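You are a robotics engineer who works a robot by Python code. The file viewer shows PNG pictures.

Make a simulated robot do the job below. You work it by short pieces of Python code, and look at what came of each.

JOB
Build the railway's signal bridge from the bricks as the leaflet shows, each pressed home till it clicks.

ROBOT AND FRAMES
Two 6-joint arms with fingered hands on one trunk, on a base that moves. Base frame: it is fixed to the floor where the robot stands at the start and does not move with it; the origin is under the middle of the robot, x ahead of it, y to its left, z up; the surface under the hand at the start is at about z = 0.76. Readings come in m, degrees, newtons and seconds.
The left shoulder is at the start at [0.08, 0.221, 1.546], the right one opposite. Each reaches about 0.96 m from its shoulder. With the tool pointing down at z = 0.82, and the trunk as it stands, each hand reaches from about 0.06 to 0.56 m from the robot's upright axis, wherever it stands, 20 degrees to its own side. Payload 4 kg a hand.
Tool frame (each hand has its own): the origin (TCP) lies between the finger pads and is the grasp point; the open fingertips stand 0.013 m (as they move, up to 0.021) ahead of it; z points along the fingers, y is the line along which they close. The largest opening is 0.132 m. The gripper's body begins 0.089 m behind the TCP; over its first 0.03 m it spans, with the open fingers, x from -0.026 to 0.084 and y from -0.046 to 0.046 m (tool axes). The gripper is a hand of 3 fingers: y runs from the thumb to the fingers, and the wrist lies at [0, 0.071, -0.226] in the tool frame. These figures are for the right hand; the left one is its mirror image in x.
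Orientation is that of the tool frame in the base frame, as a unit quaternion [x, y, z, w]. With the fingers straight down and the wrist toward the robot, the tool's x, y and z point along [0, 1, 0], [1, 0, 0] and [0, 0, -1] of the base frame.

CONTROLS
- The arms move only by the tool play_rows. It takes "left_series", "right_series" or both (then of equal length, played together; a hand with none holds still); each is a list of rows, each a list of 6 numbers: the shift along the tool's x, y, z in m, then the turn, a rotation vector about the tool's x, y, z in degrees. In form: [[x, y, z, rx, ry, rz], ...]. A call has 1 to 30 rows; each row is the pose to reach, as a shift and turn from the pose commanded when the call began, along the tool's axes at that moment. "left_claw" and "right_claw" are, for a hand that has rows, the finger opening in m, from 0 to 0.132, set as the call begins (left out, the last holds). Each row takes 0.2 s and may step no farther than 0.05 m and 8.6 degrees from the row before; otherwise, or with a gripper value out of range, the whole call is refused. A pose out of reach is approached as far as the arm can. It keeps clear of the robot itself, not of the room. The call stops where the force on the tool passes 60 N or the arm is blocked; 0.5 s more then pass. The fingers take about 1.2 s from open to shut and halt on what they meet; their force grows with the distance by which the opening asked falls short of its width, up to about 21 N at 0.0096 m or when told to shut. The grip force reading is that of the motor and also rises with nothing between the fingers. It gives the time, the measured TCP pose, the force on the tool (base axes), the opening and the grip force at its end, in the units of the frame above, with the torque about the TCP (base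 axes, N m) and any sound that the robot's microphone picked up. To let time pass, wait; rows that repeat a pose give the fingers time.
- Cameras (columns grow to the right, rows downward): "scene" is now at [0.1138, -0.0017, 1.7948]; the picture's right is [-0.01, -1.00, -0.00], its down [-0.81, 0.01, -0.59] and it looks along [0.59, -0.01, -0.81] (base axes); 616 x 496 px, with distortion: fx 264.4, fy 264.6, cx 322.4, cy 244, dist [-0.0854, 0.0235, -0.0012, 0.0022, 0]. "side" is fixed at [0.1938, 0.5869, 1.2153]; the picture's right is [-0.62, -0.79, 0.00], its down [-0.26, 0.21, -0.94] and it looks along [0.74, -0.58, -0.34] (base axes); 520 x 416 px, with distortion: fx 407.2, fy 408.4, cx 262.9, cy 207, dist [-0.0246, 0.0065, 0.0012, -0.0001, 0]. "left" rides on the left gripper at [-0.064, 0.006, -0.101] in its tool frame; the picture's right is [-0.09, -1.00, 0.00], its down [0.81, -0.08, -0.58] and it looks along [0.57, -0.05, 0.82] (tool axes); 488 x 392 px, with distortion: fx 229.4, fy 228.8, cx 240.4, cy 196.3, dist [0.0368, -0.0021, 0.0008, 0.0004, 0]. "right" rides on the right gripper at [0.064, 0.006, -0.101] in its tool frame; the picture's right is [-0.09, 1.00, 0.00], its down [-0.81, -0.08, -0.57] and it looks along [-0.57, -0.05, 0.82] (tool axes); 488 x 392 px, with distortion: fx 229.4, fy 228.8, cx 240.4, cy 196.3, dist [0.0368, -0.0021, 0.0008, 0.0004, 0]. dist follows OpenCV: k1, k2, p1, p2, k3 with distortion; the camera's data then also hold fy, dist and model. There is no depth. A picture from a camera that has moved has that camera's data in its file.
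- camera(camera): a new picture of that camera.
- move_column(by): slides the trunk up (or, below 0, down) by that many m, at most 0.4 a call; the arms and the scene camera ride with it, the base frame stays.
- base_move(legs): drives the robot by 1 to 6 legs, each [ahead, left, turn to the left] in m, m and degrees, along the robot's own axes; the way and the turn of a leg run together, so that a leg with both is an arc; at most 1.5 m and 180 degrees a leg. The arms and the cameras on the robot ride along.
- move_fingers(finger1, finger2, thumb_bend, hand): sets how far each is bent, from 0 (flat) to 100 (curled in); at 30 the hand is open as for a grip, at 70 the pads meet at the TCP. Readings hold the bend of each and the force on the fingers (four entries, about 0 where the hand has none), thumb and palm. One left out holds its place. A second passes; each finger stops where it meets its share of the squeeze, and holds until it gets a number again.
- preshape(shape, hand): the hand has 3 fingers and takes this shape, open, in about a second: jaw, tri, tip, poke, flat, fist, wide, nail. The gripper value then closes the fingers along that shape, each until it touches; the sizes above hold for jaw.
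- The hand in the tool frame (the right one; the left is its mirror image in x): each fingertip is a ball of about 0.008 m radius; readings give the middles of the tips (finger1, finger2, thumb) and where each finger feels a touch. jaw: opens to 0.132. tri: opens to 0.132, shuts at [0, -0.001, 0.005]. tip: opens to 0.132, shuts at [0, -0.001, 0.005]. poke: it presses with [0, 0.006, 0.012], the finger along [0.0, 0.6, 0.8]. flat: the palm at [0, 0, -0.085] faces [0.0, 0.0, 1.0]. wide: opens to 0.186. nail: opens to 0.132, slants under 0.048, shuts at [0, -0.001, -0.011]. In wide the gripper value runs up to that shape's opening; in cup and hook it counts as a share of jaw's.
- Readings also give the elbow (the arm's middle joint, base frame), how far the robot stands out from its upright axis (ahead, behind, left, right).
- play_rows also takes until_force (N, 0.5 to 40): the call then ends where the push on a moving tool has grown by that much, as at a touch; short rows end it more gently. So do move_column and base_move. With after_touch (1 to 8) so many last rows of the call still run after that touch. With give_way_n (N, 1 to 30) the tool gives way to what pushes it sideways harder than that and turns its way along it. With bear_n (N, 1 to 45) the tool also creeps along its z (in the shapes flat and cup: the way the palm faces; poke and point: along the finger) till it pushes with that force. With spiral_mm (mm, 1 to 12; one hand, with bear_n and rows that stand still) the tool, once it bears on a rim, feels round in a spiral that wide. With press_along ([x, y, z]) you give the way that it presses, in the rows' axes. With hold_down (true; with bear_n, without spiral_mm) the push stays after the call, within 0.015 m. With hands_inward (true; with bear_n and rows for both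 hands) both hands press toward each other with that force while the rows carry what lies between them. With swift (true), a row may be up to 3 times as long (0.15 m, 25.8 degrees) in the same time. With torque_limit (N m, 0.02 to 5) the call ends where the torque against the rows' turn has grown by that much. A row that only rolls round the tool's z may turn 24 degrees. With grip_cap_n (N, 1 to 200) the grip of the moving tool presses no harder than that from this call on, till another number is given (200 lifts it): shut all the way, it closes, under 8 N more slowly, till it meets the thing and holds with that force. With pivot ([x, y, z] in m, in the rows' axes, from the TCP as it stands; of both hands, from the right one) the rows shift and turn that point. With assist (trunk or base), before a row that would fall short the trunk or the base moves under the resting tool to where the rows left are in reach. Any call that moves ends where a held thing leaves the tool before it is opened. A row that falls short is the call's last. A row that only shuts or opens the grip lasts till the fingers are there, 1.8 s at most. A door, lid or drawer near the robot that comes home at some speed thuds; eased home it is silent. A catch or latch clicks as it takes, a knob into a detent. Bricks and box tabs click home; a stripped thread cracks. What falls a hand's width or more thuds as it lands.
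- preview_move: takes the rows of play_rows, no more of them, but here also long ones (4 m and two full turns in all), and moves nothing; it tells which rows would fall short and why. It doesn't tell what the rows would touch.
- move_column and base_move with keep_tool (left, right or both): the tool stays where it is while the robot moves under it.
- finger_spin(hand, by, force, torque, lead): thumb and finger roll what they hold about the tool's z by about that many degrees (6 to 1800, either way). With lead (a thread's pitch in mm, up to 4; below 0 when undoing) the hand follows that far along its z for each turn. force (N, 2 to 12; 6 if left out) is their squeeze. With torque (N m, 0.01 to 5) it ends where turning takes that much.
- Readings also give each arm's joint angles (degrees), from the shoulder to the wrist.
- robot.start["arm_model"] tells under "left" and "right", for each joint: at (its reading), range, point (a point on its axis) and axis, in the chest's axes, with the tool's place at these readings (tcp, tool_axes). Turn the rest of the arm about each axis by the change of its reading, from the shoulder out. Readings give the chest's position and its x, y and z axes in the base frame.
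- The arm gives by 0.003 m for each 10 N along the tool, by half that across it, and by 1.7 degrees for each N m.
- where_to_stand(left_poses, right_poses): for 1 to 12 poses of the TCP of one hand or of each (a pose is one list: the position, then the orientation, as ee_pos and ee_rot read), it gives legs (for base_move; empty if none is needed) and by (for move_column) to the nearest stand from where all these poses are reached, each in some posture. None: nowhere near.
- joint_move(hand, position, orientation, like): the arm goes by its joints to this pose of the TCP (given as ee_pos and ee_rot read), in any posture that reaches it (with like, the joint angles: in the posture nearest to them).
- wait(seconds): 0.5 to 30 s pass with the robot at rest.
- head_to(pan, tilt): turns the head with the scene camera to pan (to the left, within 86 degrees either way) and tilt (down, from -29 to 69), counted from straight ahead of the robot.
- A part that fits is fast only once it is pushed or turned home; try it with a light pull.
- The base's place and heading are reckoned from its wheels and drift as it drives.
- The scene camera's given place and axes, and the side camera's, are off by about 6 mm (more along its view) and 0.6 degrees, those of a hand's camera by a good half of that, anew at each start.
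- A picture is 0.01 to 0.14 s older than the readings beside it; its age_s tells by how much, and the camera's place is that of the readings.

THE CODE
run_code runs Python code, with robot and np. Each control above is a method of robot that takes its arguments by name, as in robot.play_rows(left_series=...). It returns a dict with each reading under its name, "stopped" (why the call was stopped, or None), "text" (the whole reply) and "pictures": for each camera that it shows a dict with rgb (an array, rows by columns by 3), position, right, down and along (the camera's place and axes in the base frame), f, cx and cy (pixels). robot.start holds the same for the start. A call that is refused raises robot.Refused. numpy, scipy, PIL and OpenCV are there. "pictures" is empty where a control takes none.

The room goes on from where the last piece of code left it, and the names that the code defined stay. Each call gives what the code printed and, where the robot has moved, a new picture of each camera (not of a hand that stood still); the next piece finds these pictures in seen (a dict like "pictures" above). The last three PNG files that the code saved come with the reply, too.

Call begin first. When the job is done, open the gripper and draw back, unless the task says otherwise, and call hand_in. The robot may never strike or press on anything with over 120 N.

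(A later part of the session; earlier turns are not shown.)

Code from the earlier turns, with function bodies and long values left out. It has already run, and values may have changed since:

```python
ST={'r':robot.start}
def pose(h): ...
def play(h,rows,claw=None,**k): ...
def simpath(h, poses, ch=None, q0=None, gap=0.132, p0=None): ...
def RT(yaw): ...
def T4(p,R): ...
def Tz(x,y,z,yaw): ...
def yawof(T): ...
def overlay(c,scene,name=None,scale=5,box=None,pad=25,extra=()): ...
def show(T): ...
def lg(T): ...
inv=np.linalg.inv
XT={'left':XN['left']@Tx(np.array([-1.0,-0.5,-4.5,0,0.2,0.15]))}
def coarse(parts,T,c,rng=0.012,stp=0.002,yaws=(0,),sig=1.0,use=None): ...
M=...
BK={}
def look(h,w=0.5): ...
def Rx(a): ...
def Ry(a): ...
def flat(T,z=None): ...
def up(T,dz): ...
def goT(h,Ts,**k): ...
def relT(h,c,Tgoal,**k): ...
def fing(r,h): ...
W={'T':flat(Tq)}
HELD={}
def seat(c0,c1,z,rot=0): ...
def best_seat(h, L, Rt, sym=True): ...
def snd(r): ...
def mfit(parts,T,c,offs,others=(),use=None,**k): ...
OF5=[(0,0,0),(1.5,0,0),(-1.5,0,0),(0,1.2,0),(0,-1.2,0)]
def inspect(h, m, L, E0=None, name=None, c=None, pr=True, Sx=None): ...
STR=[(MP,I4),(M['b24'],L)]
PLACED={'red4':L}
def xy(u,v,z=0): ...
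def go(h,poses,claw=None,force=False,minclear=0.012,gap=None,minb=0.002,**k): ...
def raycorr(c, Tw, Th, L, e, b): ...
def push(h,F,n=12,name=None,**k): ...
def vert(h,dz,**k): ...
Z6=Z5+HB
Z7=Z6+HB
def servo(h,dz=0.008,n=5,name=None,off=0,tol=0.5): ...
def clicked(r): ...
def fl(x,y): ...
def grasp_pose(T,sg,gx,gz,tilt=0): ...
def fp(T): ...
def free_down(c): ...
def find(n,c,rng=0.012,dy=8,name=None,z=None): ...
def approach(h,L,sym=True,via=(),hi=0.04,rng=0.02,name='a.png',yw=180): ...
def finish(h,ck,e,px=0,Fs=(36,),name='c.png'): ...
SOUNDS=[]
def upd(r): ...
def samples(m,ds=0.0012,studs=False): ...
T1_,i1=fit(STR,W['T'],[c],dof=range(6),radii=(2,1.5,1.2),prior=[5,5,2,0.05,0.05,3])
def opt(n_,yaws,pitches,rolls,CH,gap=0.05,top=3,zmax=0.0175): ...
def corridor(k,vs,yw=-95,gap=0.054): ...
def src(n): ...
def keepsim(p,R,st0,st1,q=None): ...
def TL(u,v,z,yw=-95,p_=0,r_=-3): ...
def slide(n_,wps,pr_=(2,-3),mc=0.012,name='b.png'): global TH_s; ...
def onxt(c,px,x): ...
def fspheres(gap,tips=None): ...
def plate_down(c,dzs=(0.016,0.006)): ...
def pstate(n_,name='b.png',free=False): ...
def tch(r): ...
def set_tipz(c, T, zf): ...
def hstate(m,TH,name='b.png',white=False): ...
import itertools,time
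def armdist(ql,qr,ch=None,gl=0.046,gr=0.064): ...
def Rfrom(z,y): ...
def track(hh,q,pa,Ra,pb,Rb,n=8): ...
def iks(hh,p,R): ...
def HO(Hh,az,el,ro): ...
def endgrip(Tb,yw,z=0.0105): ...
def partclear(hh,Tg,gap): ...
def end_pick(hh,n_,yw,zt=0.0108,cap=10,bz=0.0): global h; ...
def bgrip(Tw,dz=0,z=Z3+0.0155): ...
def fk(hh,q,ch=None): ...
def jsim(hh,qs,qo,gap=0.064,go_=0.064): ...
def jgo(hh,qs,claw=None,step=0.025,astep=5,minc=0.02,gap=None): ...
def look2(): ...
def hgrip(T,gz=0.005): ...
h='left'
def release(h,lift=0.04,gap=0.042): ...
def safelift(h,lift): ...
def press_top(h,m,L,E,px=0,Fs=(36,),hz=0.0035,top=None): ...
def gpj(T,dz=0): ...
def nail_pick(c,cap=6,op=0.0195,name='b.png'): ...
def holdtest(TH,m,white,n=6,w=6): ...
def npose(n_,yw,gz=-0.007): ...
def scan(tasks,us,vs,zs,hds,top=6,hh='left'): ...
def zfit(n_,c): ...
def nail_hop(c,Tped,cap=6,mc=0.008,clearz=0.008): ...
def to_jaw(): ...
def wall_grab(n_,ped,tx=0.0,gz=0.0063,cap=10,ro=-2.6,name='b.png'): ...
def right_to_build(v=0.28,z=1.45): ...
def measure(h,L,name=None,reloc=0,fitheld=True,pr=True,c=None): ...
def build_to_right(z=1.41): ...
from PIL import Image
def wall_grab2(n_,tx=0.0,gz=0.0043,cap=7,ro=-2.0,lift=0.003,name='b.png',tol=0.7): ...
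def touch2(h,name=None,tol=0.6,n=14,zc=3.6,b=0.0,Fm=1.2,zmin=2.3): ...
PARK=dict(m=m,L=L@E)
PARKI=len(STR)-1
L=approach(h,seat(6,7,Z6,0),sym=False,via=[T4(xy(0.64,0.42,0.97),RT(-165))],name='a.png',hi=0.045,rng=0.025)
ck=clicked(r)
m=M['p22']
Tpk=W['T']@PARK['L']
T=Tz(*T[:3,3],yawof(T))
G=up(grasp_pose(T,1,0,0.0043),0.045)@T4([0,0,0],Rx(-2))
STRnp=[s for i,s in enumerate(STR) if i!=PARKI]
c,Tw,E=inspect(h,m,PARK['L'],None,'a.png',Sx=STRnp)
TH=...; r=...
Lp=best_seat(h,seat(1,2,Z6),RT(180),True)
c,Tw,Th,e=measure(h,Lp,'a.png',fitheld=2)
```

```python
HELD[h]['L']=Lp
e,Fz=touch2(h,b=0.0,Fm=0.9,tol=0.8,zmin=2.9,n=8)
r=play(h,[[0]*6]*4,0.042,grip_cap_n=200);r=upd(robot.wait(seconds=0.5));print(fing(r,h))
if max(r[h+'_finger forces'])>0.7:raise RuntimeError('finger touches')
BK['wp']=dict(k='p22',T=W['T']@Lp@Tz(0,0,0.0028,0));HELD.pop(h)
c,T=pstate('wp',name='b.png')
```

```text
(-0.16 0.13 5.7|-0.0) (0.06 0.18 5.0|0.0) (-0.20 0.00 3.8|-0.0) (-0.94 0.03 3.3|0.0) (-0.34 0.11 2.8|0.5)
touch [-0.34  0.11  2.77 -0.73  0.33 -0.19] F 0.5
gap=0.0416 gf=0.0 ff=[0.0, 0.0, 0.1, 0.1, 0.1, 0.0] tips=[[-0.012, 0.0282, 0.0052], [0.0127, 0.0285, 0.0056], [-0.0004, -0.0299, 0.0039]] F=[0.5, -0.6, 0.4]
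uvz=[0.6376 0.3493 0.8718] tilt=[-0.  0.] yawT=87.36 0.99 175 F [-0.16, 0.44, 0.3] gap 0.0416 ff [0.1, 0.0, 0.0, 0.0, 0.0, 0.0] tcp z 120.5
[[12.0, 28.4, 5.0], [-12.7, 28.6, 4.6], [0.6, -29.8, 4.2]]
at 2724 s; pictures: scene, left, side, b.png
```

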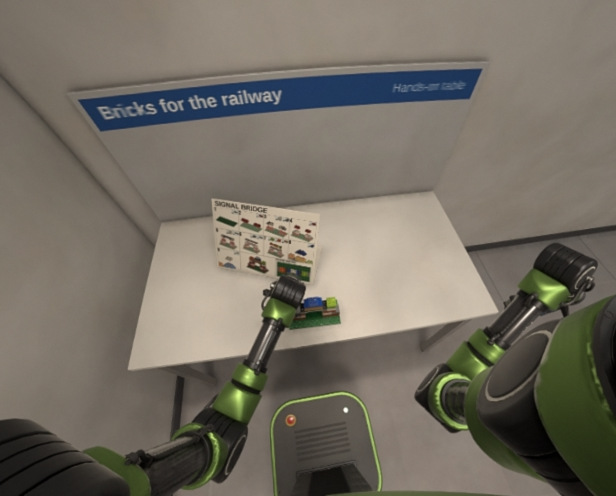

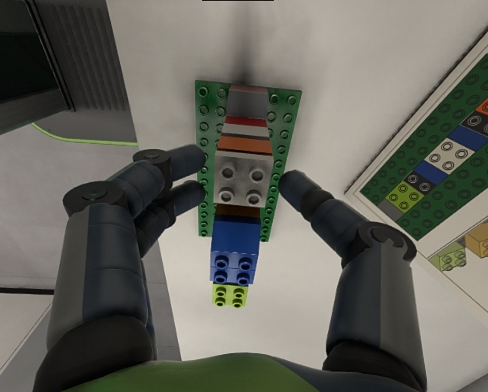

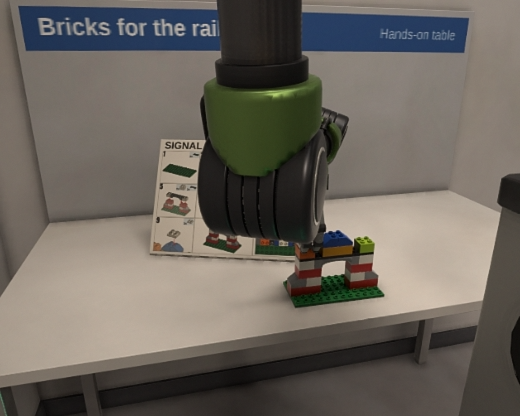

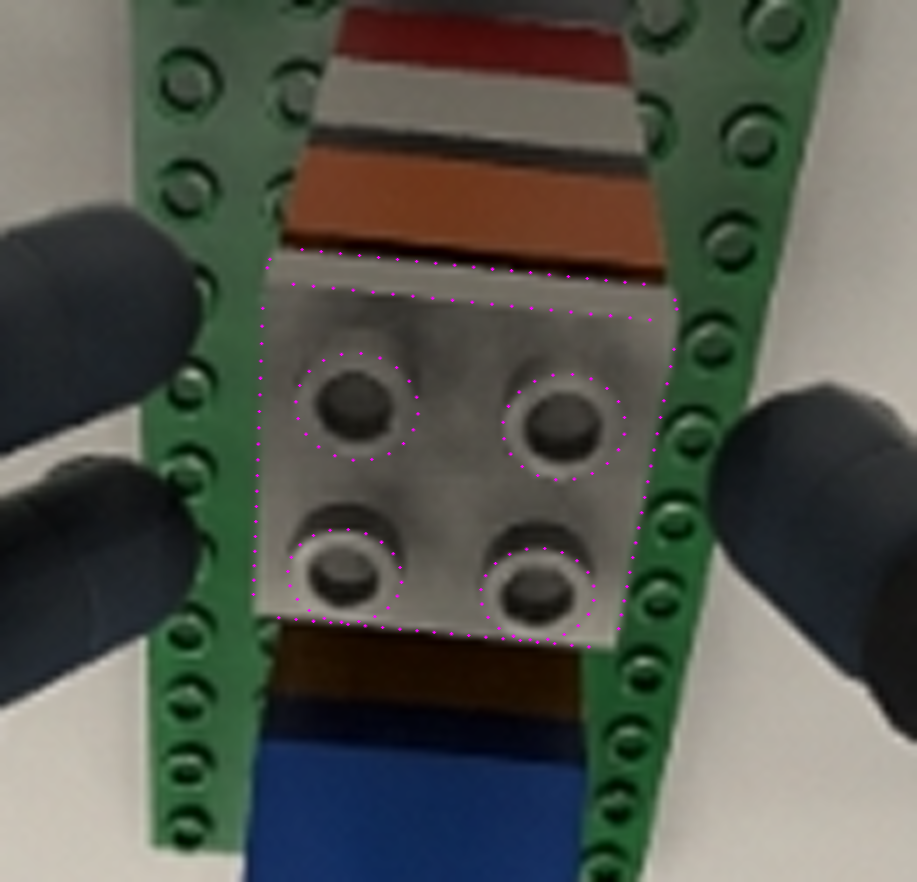

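```python
G=lambda T:grasp_pose(T,1,0,0.0036)@T4([0,0,0],Rx(-2))
T=Tz(*T[:3,3],yawof(T))
for i in range(4):
    r=relT(h,c,G(T),step=0.003);BK['wp']['T']=T;c,T=pstate('wp',name='b.png');T=Tz(*T[:3,3],yawof(T));e=lg(inv(c['tool'])@G(T));print(e.round(2))
    if np.abs(e[:2]).max()<0.7 and abs(e[2])<0.5:break
else:raise RuntimeError('not settled')
r=play(h,[[0]*6]*8,0.0,grip_cap_n=7);r=upd(robot.wait(seconds=0.5));print(fing(r,h),tch(r))
c,TH=hstate(m,inv(c['tool'])@T,'b.png',True)
vert(h,0.003,step=0.001);r=upd(robot.wait(seconds=1.0));c,TH=hstate(m,TH,'b.png',True);print(tch(ST['r']),ST['r'][h+'_mean force'])
HELD[h]=dict(n='wp',m=m,TH=TH,k='p22');BK.pop('wp')
c,Tw,Th,e=measure(h,Lp,'a.png',fitheld=2);print(show(Tw))
```

```text
uvz=[0.6375 0.3501 0.8721] tilt=[-0.  0.] yawT=87.30 0.99 175 F [-0.18, -0.27, -0.3] gap 0.0416 ff [0.0, 0.0, 0.1, 0.1, 0.0, 0.0] tcp z 119.9
[[12.5, 29.2, 4.1], [-12.2, 29.4, 3.7], [1.2, -29.0, 3.4]]
[ 0.65 -0.36  0.02  0.05  0.02  0.33]
gap=0.0284 gf=7.2 ff=[3.2, 3.4, 0.0, 0.1, 6.6, 0.0] tips=[[-0.0115, 0.0224, 0.0048], [0.0116, 0.022, 0.0047], [-0.0009, -0.0227, 0.0048]] F=[0.1, 0.3, -0.9] [(-1, 6.7), (1, 5.8), (-12, 6.6)]
2728.1 [ 0.0007 -0.      0.0076] uvz=[0.6368 0.3498 0.8729] tilt=[-1.19  0.36] yawT=87.75 0.99 gap 0.0284 ff [3.0, 6.6] [[22.6, 4.2], [22.2, 4.1], [-22.4, 1.5]]
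2730.7 [ 0.0007 -0.      0.0075] uvz=[0.6364 0.35   0.876 ] tilt=[-1.34  0.3 ] yawT=87.69 0.99 gap 0.0284 ff [3.1, 6.6] [[22.6, 4.1], [22.2, 4.0], [-22.4, 1.4]]
[(6, 6.7), (2, 5.8), (-6, 7.5)] [-0.14, 0.27, 0.11]
err [-0.25  0.22  6.74 -1.18  0.1  -0.16] inl 0.89 1075 1.0 zpl 0.7605 F [-0.15, -0.22, -0.14]
uvz=[0.6343 0.2864 0.7605] tilt=[0.05 0.02] yawT=-92.19
at 2731 s; pictures: scene, left, side, b.png, a.png
```

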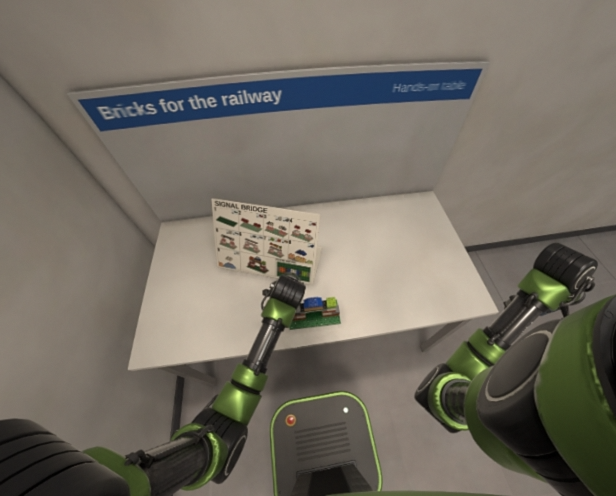

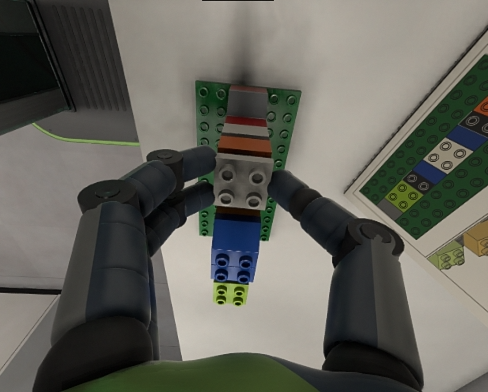

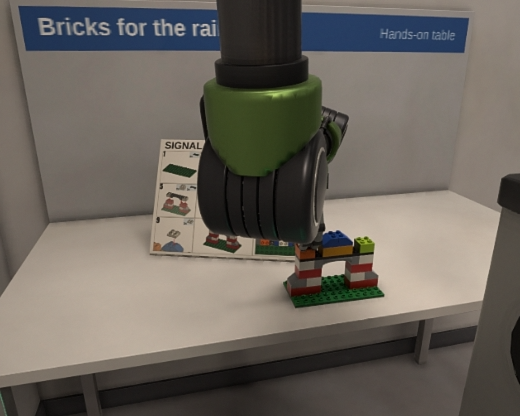

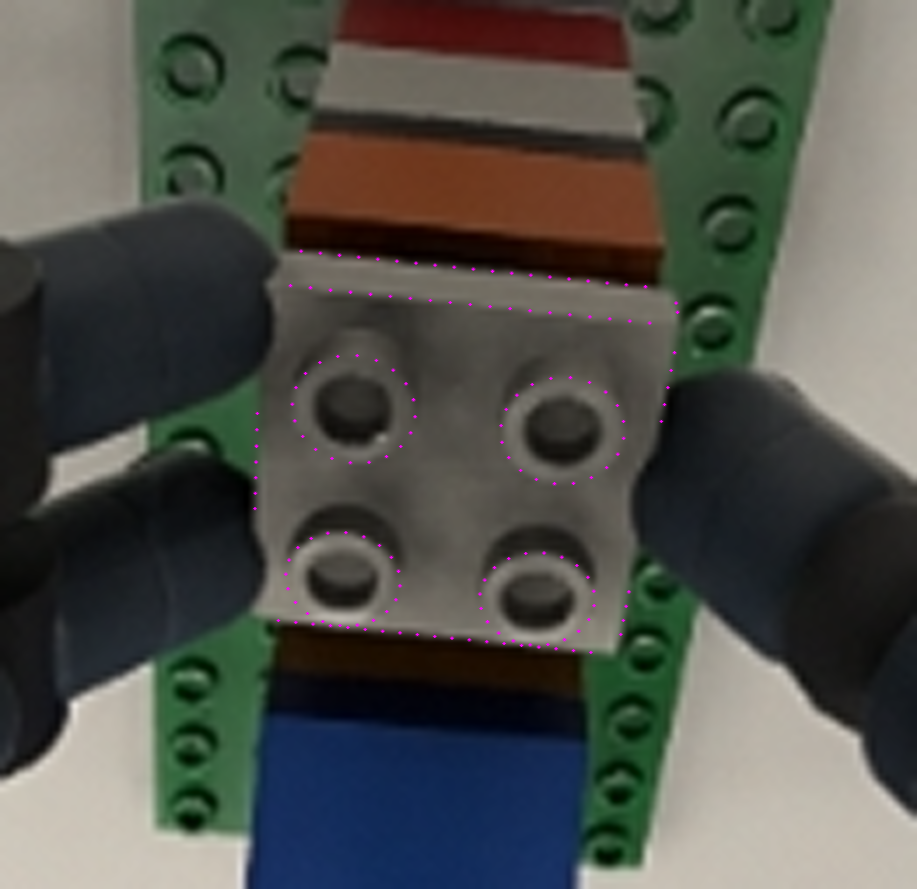

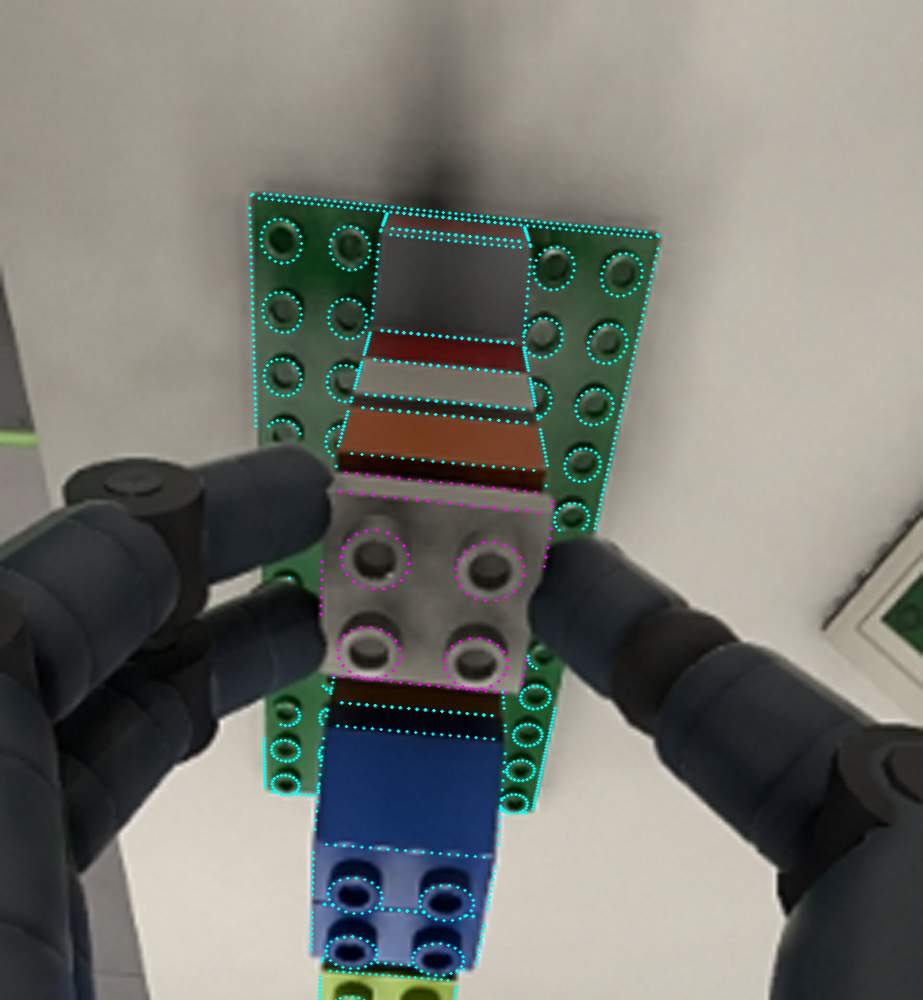

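```python
T0_=TH.copy()
for i in range(3):
    r=upd(robot.wait(seconds=3));c,TH=hstate(m,TH,'b.png',True);print(tch(ST['r']),lg(inv(T0_)@TH).round(2))
d=lg(inv(T0_)@TH)
if np.abs(d[:3]).max()>1.0 or np.abs(d[3:]).max()>2.5 or ST['r'][h+'_finger_gap']<0.026:raise RuntimeError('creeping')
HELD[h]['TH']=TH
r=vert(h,0.036,step=0.008)
L=approach(h,seat(5,6,Z7),name='a.png',hi=0.024,rng=0.008)
c,Tw,Th,e=measure(h,L,'a.png',fitheld=2);print(fing(ST['r'],h),tch(ST['r']))
```

```text
2734.7 [0.0008 0.0001 0.0076] uvz=[0.6365 0.3499 0.8759] tilt=[-1.32  0.28] yawT=87.58 1.0 gap 0.0284 ff [3.4, 7.0] [[22.7, 4.2], [22.3, 4.1], [-22.3, 1.5]]
[(3, 5.9), (5, 6.8), (-8, 6.4)] [-0.09 -0.13 -0.1   0.03 -0.02 -0.11]
2738.2 [0.0007 0.0001 0.0076] uvz=[0.6365 0.35   0.876 ] tilt=[-1.24  0.25] yawT=87.55 0.99 gap 0.0284 ff [3.4, 6.9] [[22.7, 4.1], [22.3, 4.1], [-22.3, 1.5]]
[(-6, 6.2), (2, 5.8), (-5, 6.9)] [-0.06 -0.12 -0.06  0.1  -0.04 -0.14]
2741.8 [0.0007 0.0001 0.0076] uvz=[0.6365 0.35   0.876 ] tilt=[-1.24  0.22] yawT=87.54 1.0 gap 0.0284 ff [3.4, 6.9] [[22.7, 4.1], [22.3, 4.1], [-22.3, 1.5]]
[(6, 6.8), (-1, 5.8), (-3, 6.6)] [-0.05 -0.12 -0.05  0.1  -0.07 -0.15]
err [ 2.4  -0.06 25.07 -0.44 -0.08 -0.21] inl 0.85 616 0.93 zpl 0.7604 F [-0.16, -0.07, -0.45]
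map shift [0.4 1.6 0.  0.  0.  0. ]
err [ 2.93  0.11 25.32 -0.23 -0.42 -0.23] inl 0.84 622 0.94 zpl 0.7605 F [0.01, -0.35, 0.1]
gap=0.0284 gf=7.5 ff=[3.4, 3.5, 0.2, 0.1, 7.0, 0.1] tips=[[-0.0115, 0.0224, 0.0048], [0.0116, 0.022, 0.0047], [-0.0009, -0.0227, 0.0048]] F=[0.4, -0.5, -0.1] [(-1, 6.5), (1, 5.1), (1, 6.9)]
at 2745 s; pictures: scene, left, side, b.png, a.png
```

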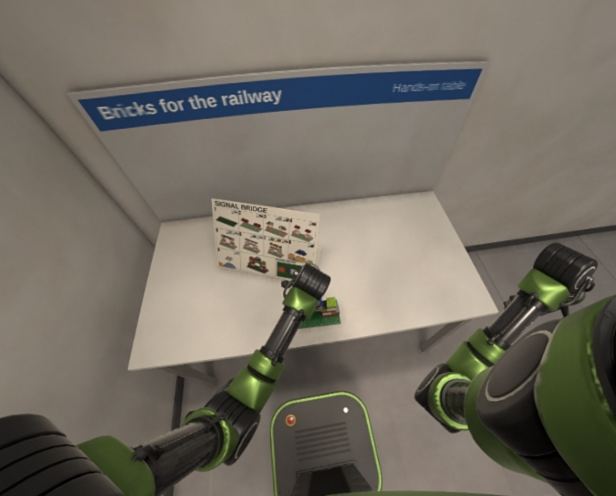

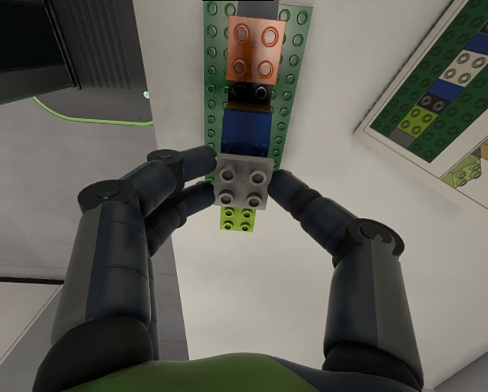

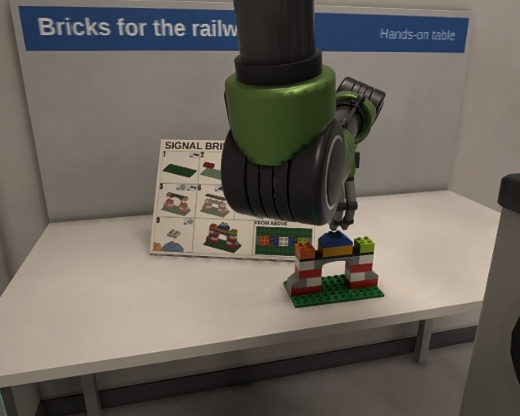

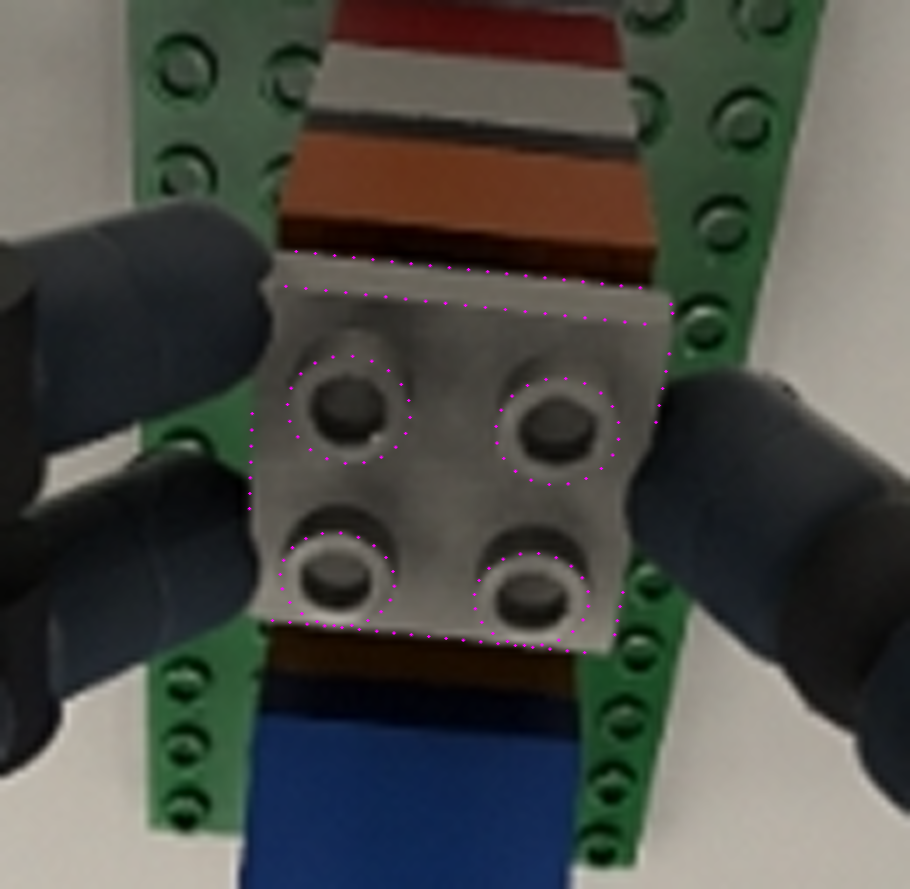

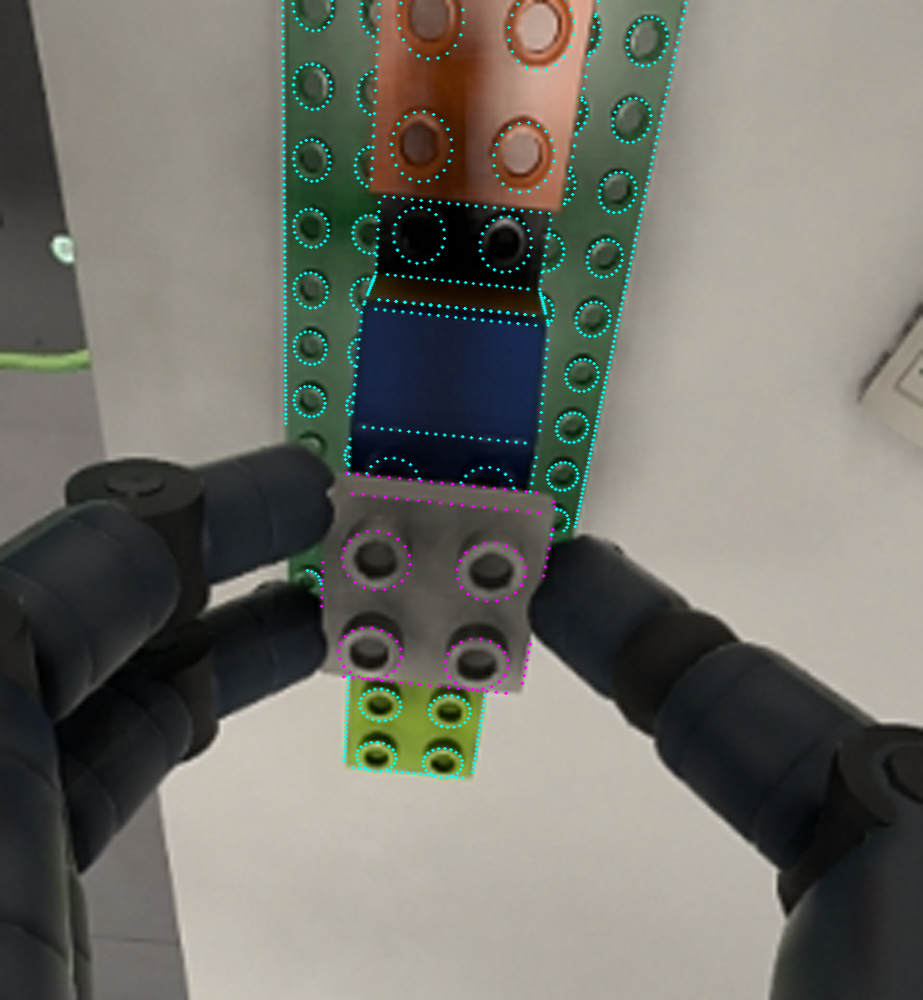

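```python
e=servo(h,0.008,n=3,tol=0.6)
e,Fz=touch2(h,b=0.0,Fm=1.3,tol=0.5,zmin=2.0)
c,Tw,Th,e=measure(h,L,'a.png',fitheld=2);print(raycorr(c,Tw,Th,L,e,np.clip(e[2]-3.1,-1.5,1.5)),fing(ST['r'],h),tch(ST['r']))
```

```text
err [ 2.92  0.09 25.39 -0.23 -0.43 -0.23] inl 0.85 623 0.95 zpl 0.7604 F [0.35, 0.05, 0.01]
err [-0.49 -0.65 14.25 -0.05 -0.2  -0.3 ] inl 0.85 605 0.94 zpl 0.7600 F [-0.05, -0.22, 0.0]
err [-0.4   0.5   8.29 -0.01 -0.22  0.31] inl 0.85 599 0.94 zpl 0.7601 F [0.16, 0.04, 0.05]
(-0.75 0.53 7.0|0.1) (-0.52 0.43 6.3|-0.1) (-0.30 0.42 5.6|-0.2) (-0.06 0.31 4.9|0.4) (-0.07 0.27 4.9|-0.1) (0.03 0.30 3.7|-0.2) (-0.09 0.29 3.2|1.6)
touch [-0.09  0.29  3.19 -0.03 -0.33  0.17] F 1.6
err [ 0.03  0.31  3.39 -0.09 -0.45  0.22] inl 0.83 607 0.91 zpl 0.7606 F [-0.37, -0.24, 1.11]
[-0.1468  0.3019] gap=0.0284 gf=7.3 ff=[3.5, 3.7, 0.0, 0.0, 7.1, 0.0] tips=[[-0.0115, 0.0224, 0.0048], [0.0116, 0.022, 0.0047], [-0.0009, -0.0227, 0.0048]] F=[-0.2, -0.7, 1.3] [(-1, 6.8), (3, 5.0), (-10, 7.3)]
at 2760 s; pictures: scene, left, side, a.png
```

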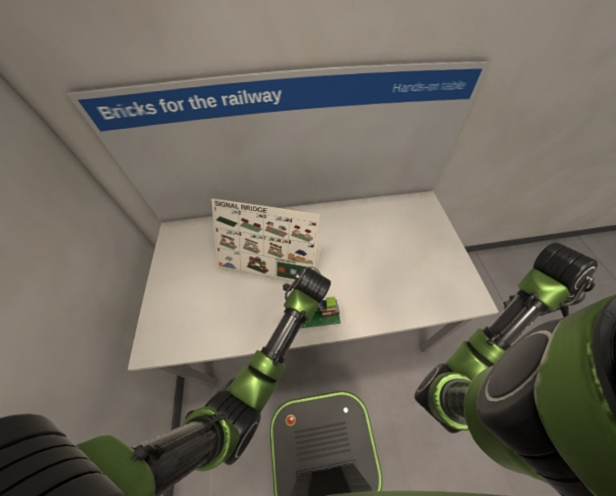

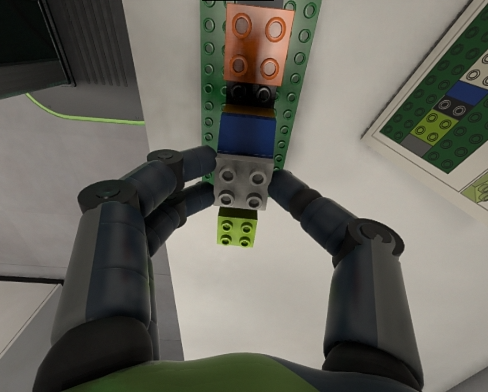

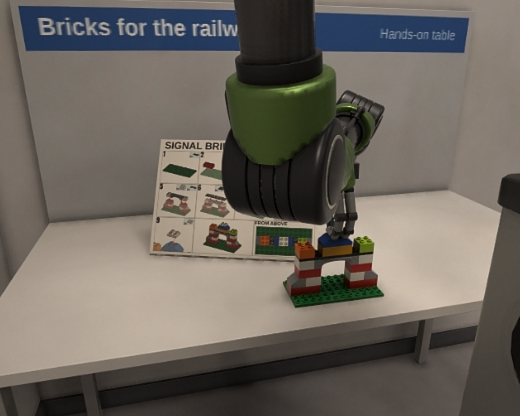

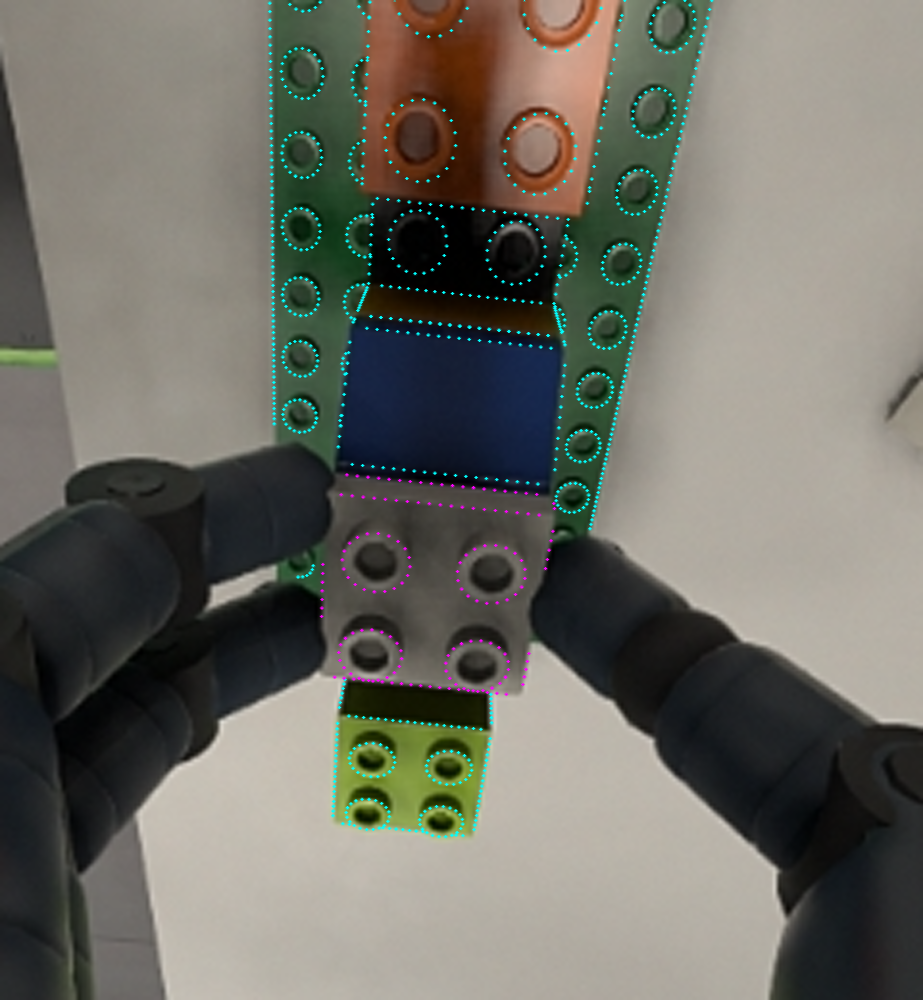

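```python
ck=finish(h,False,e,Fs=(22,32));print(ck,SOUNDS[-3:])
```

```text
released at 1.38 [] [-0.4, -0.24, 0.36] 0.0421 [0.0, 0.1, 0.0, 0.0, 0.0, 0.0]
seat err [-0.08  0.34  3.31 -0.1   0.11  0.05] inl 0.85 0.96 125
press offset [-0.7  0.4  2.  -0.2  0.2  0. ] [0.34, 0.27, -0.43]
   >> 2774.7 heard: click
press 22 ['heard: click'] [0.89, 2.53, 18.13] 0.9084
seat err [ 0.33  0.35  0.43  0.03 -0.24  0.14] inl 0.83 0.94 124
placed wp 20 plate from start 8.6 mm
True [(2575.2, 'heard: click'), (2685.5, 'heard: click'), (2774.7, 'heard: click')]
at 2786 s; pictures: scene, left, side, c.png
```

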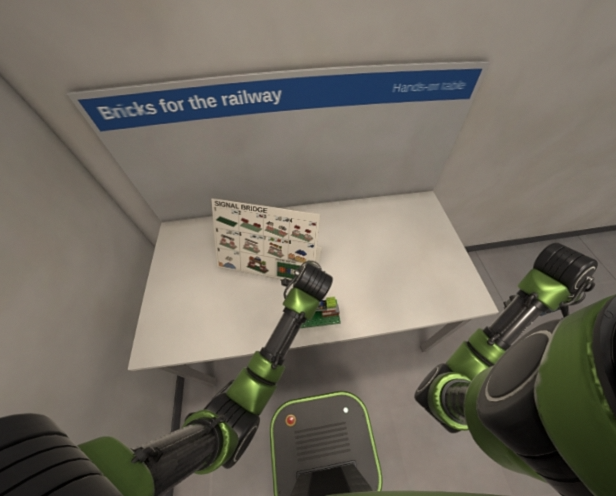

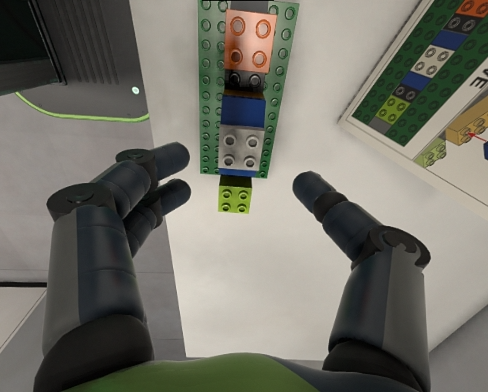

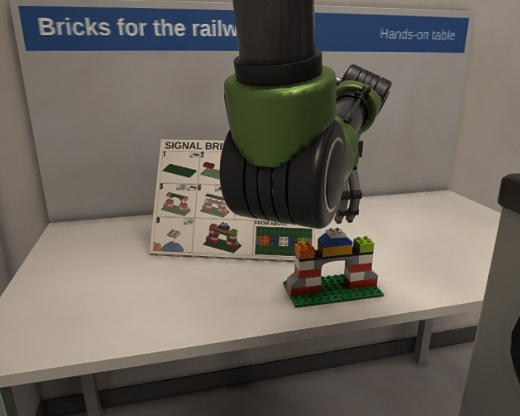

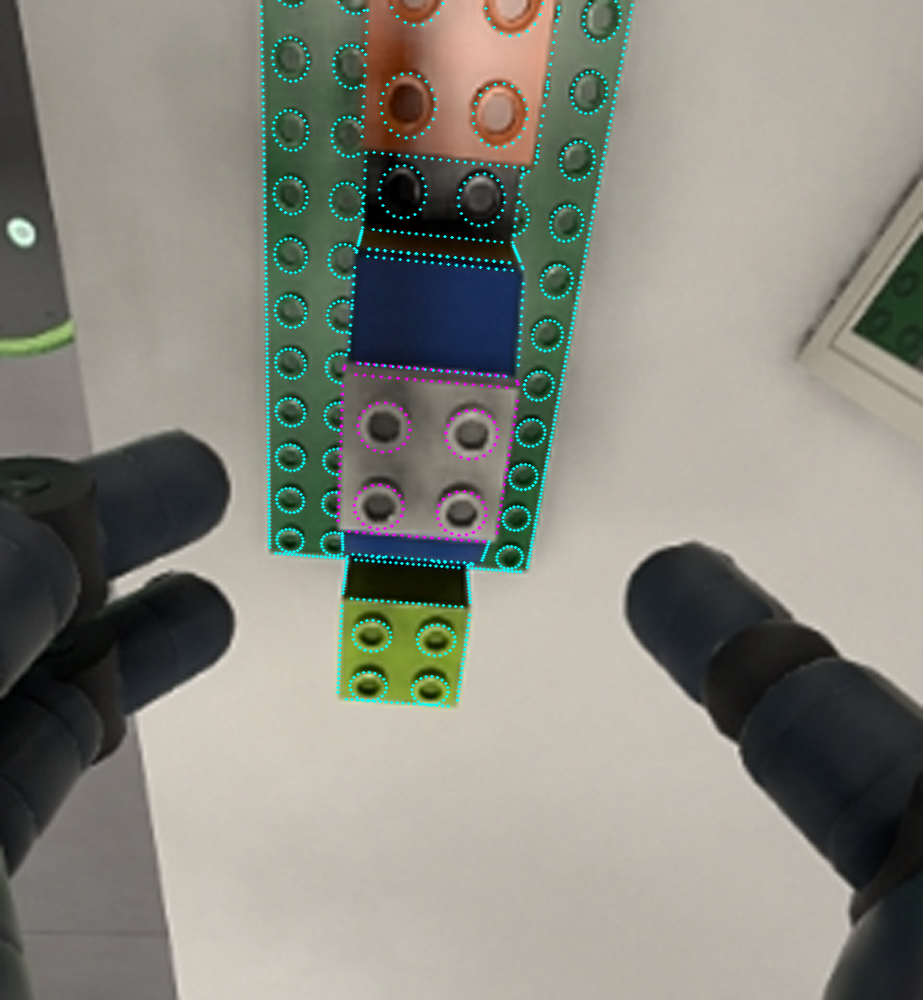

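```python
r=vert(h,0.04)
def tiltR(yw,p):return RT(yw)@Ry(p)
cands=[]
for u_,z_,yw,p in itertools.product((0.50,0.54,0.58),(0.90,0.94,0.98),(-90,-100,-110),(0,15,25,35)):
    R_=tiltR(yw,p);path=[(xy(0.60,0.36,0.99),RT(-140)),(xy(u_,0.33,z_),R_)]
    ok,mm,cl,q,w=simpath(h,path,gap=0.132)
    if ok and mm>8 and cl['bricks']>0.035 and cl['leaf']>0.05:
        cam=T4(path[-1][0],R_)@XT[h];d=(W['T']@[0,0,0.07,1])[:3]-cam[:3,3];dc=cam[:3,:3].T@d
        cands.append((round(float(np.degrees(np.arctan2(-d[2],np.hypot(*d[:2]))))),u_,z_,yw,p,round(mm),round(float(np.linalg.norm(d)),2),(dc[:2]/dc[2]*229+[240,196]).round()))
for a in sorted(cands,key=lambda a:a[0])[:25]:print(a)
```

```text
(25, 0.5, 0.9, -100, 35, 9, 0.29, array([219., 175.]))
(25, 0.5, 0.9, -110, 35, 16, 0.29, array([238., 177.]))
(28, 0.54, 0.9, -100, 35, 13, 0.25, array([212., 159.]))
(28, 0.54, 0.9, -110, 35, 16, 0.25, array([228., 162.]))
(29, 0.5, 0.9, -110, 25, 13, 0.29, array([237., 199.]))
(31, 0.5, 0.94, -110, 35, 13, 0.31, array([240., 149.]))
(33, 0.54, 0.9, -100, 25, 9, 0.25, array([211., 179.]))
(33, 0.54, 0.9, -110, 25, 16, 0.25, array([227., 182.]))
(36, 0.5, 0.94, -110, 25, 9, 0.31, array([238., 173.]))
(36, 0.54, 0.94, -100, 35, 9, 0.27, array([215., 128.]))
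(36, 0.54, 0.94, -110, 35, 16, 0.27, array([231., 131.]))
(37, 0.5, 0.98, -110, 35, 9, 0.33, array([241., 124.]))
(38, 0.54, 0.9, -110, 15, 11, 0.25, array([226., 202.]))
(40, 0.54, 0.94, -110, 25, 13, 0.28, array([229., 154.]))
(41, 0.58, 0.94, -100, 35, 14, 0.24, array([207., 103.]))
(41, 0.58, 0.94, -110, 35, 16, 0.24, array([218., 107.]))
(42, 0.54, 0.98, -110, 35, 14, 0.3, array([233., 103.]))
(46, 0.54, 0.98, -110, 25, 8, 0.31, array([231., 130.]))
(46, 0.58, 0.94, -100, 25, 9, 0.25, array([207., 125.]))
(46, 0.58, 0.94, -110, 25, 16, 0.25, array([218., 129.]))
(47, 0.58, 0.98, -100, 35, 10, 0.27, array([211.,  72.]))
(47, 0.58, 0.98, -110, 35, 16, 0.27, array([221.,  77.]))
(51, 0.58, 0.94, -110, 15, 10, 0.26, array([217., 151.]))
(51, 0.58, 0.98, -110, 25, 12, 0.28, array([220., 104.]))
at 2788 s; pictures: scene, left, side
```

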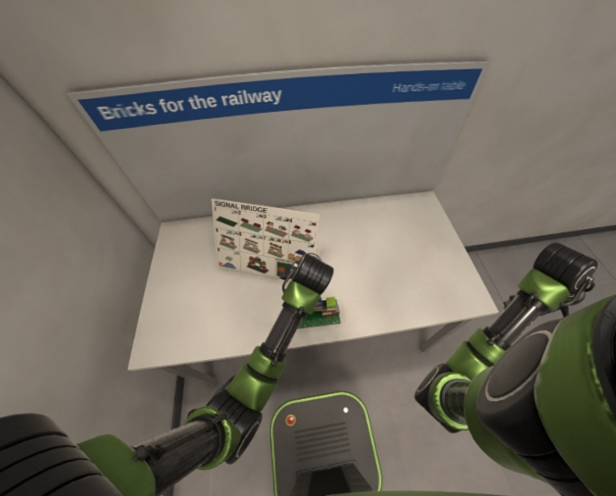

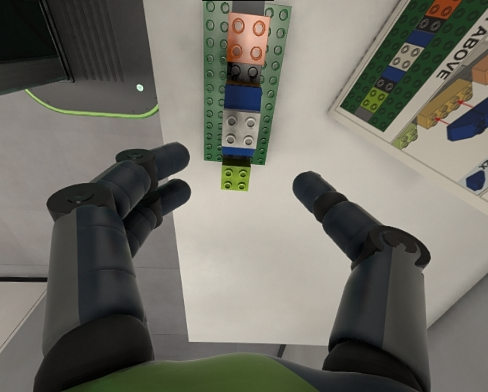

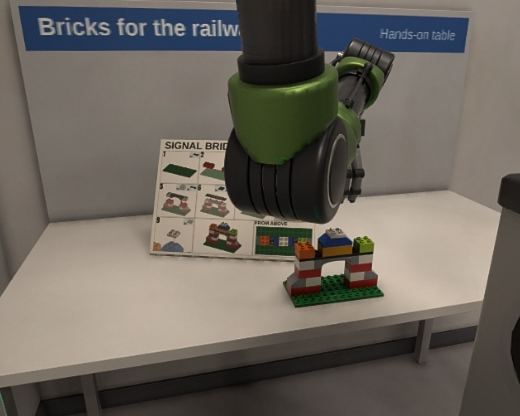

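```python
go(h,[(xy(0.60,0.36,0.99),RT(-140)),(xy(0.54,0.33,0.95),tiltR(-110,25)),(xy(0.535,0.33,0.90),tiltR(-110,35))],claw=0.11,minb=0.025)
c=look(h)
img=Image.fromarray(c['rgb']).rotate(180);img.crop((110,90,400,330)).resize((1160,960),Image.LANCZOS).save('a.png')
Tw,s=coarse(STR,flat(W['T']),c,0.012,0.002,np.arange(-3,3.1,1.0));Tw,i1=mfit(STR,Tw,c,OF5,dof=range(6),radii=(4,3,2,1.5,1.2),prior=[5,5,5,1,1,3]);print(show(Tw),i1['inl'],i1['n'])
overlay(c,[(a,Tw@l) for a,l in STR],'b.png',6)
print([s for s in SOUNDS if 'click' in s[1]].__len__(),SOUNDS)
```

```text
Traceback (most recent call last):
  File "code266", line 2, in <module>
    c=look(h)
  File "code30", line 5, in look
    c=fixcam(snap(h,w),h);c['tool']=orth(Tcam(c))@inv(XT[h]);return c
             ~~~~^^^^^
  File "code22", line 14, in snap
    c=cam(h);c['tool']=T4(*pose(h));c['caps']=fingercaps(h,c);c['r']=ST['r'];c['h']=h;return c
TypeError: 'numpy.ndarray' object is not callable
at 2792 s; pictures: scene, left, side
```

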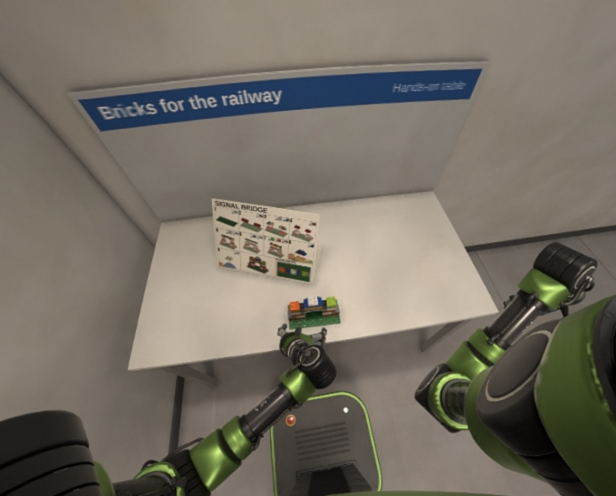

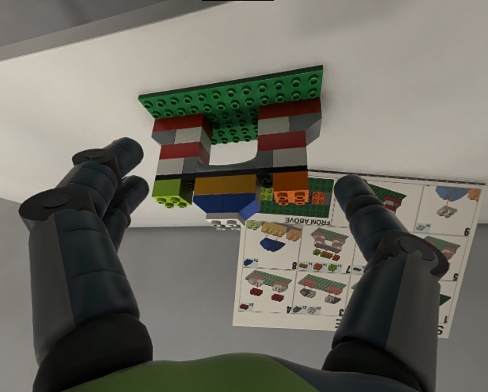

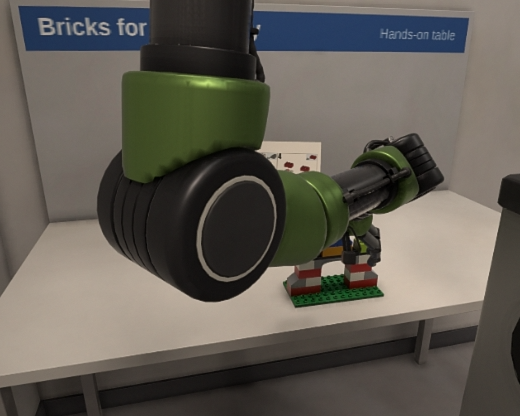

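```python
def cam(n):return robot.camera(camera=n)['pictures'][n]
c=look(h)
img=Image.fromarray(c['rgb']).rotate(180);img.crop((130,140,380,345)).resize((1250,1025),Image.LANCZOS).save('a.png')
Tw,s=coarse(STR,flat(W['T']),c,0.012,0.002,np.arange(-3,3.1,1.0));Tw,i1=mfit(STR,Tw,c,OF5,dof=range(6),radii=(4,3,2,1.5,1.2),prior=[5,5,5,1,1,3]);print(show(Tw),i1['inl'],i1['n'])
overlay(c,[(a,Tw@l) for a,l in STR],'b.png',5)
print(len([s for s in SOUNDS if 'click' in s[1]]),SOUNDS);print(list(PLACED))
```

```text
uvz=[0.6342 0.2872 0.7604] tilt=[-0.07  0.27] yawT=-91.70 0.92 2623
12 [(839.6, 'heard: click'), (940.7, 'heard: click'), (1148.9, 'heard: click'), (1563.2, 'heard: click'), (1900.6, 'heard: click'), (2036.4, 'heard: click'), (2116.7, 'heard: click'), (2199.5, 'heard: click'), (2492.3, 'heard: click'), (2575.2, 'heard: click'), (2685.5, 'heard: click'), (2774.7, 'heard: click')]
['red4', 'red1', 'greyR', 'w3', 'greyL', 'w1', 'red2', 'red3', 'arch', 'w2', 'w4', 'blackL', 'black22', 'blackR', 'orange', 'lime', 'yellow', 'blue2', 'blue1', 'wp']
at 2793 s; pictures: scene, side, a.png, b.png
```

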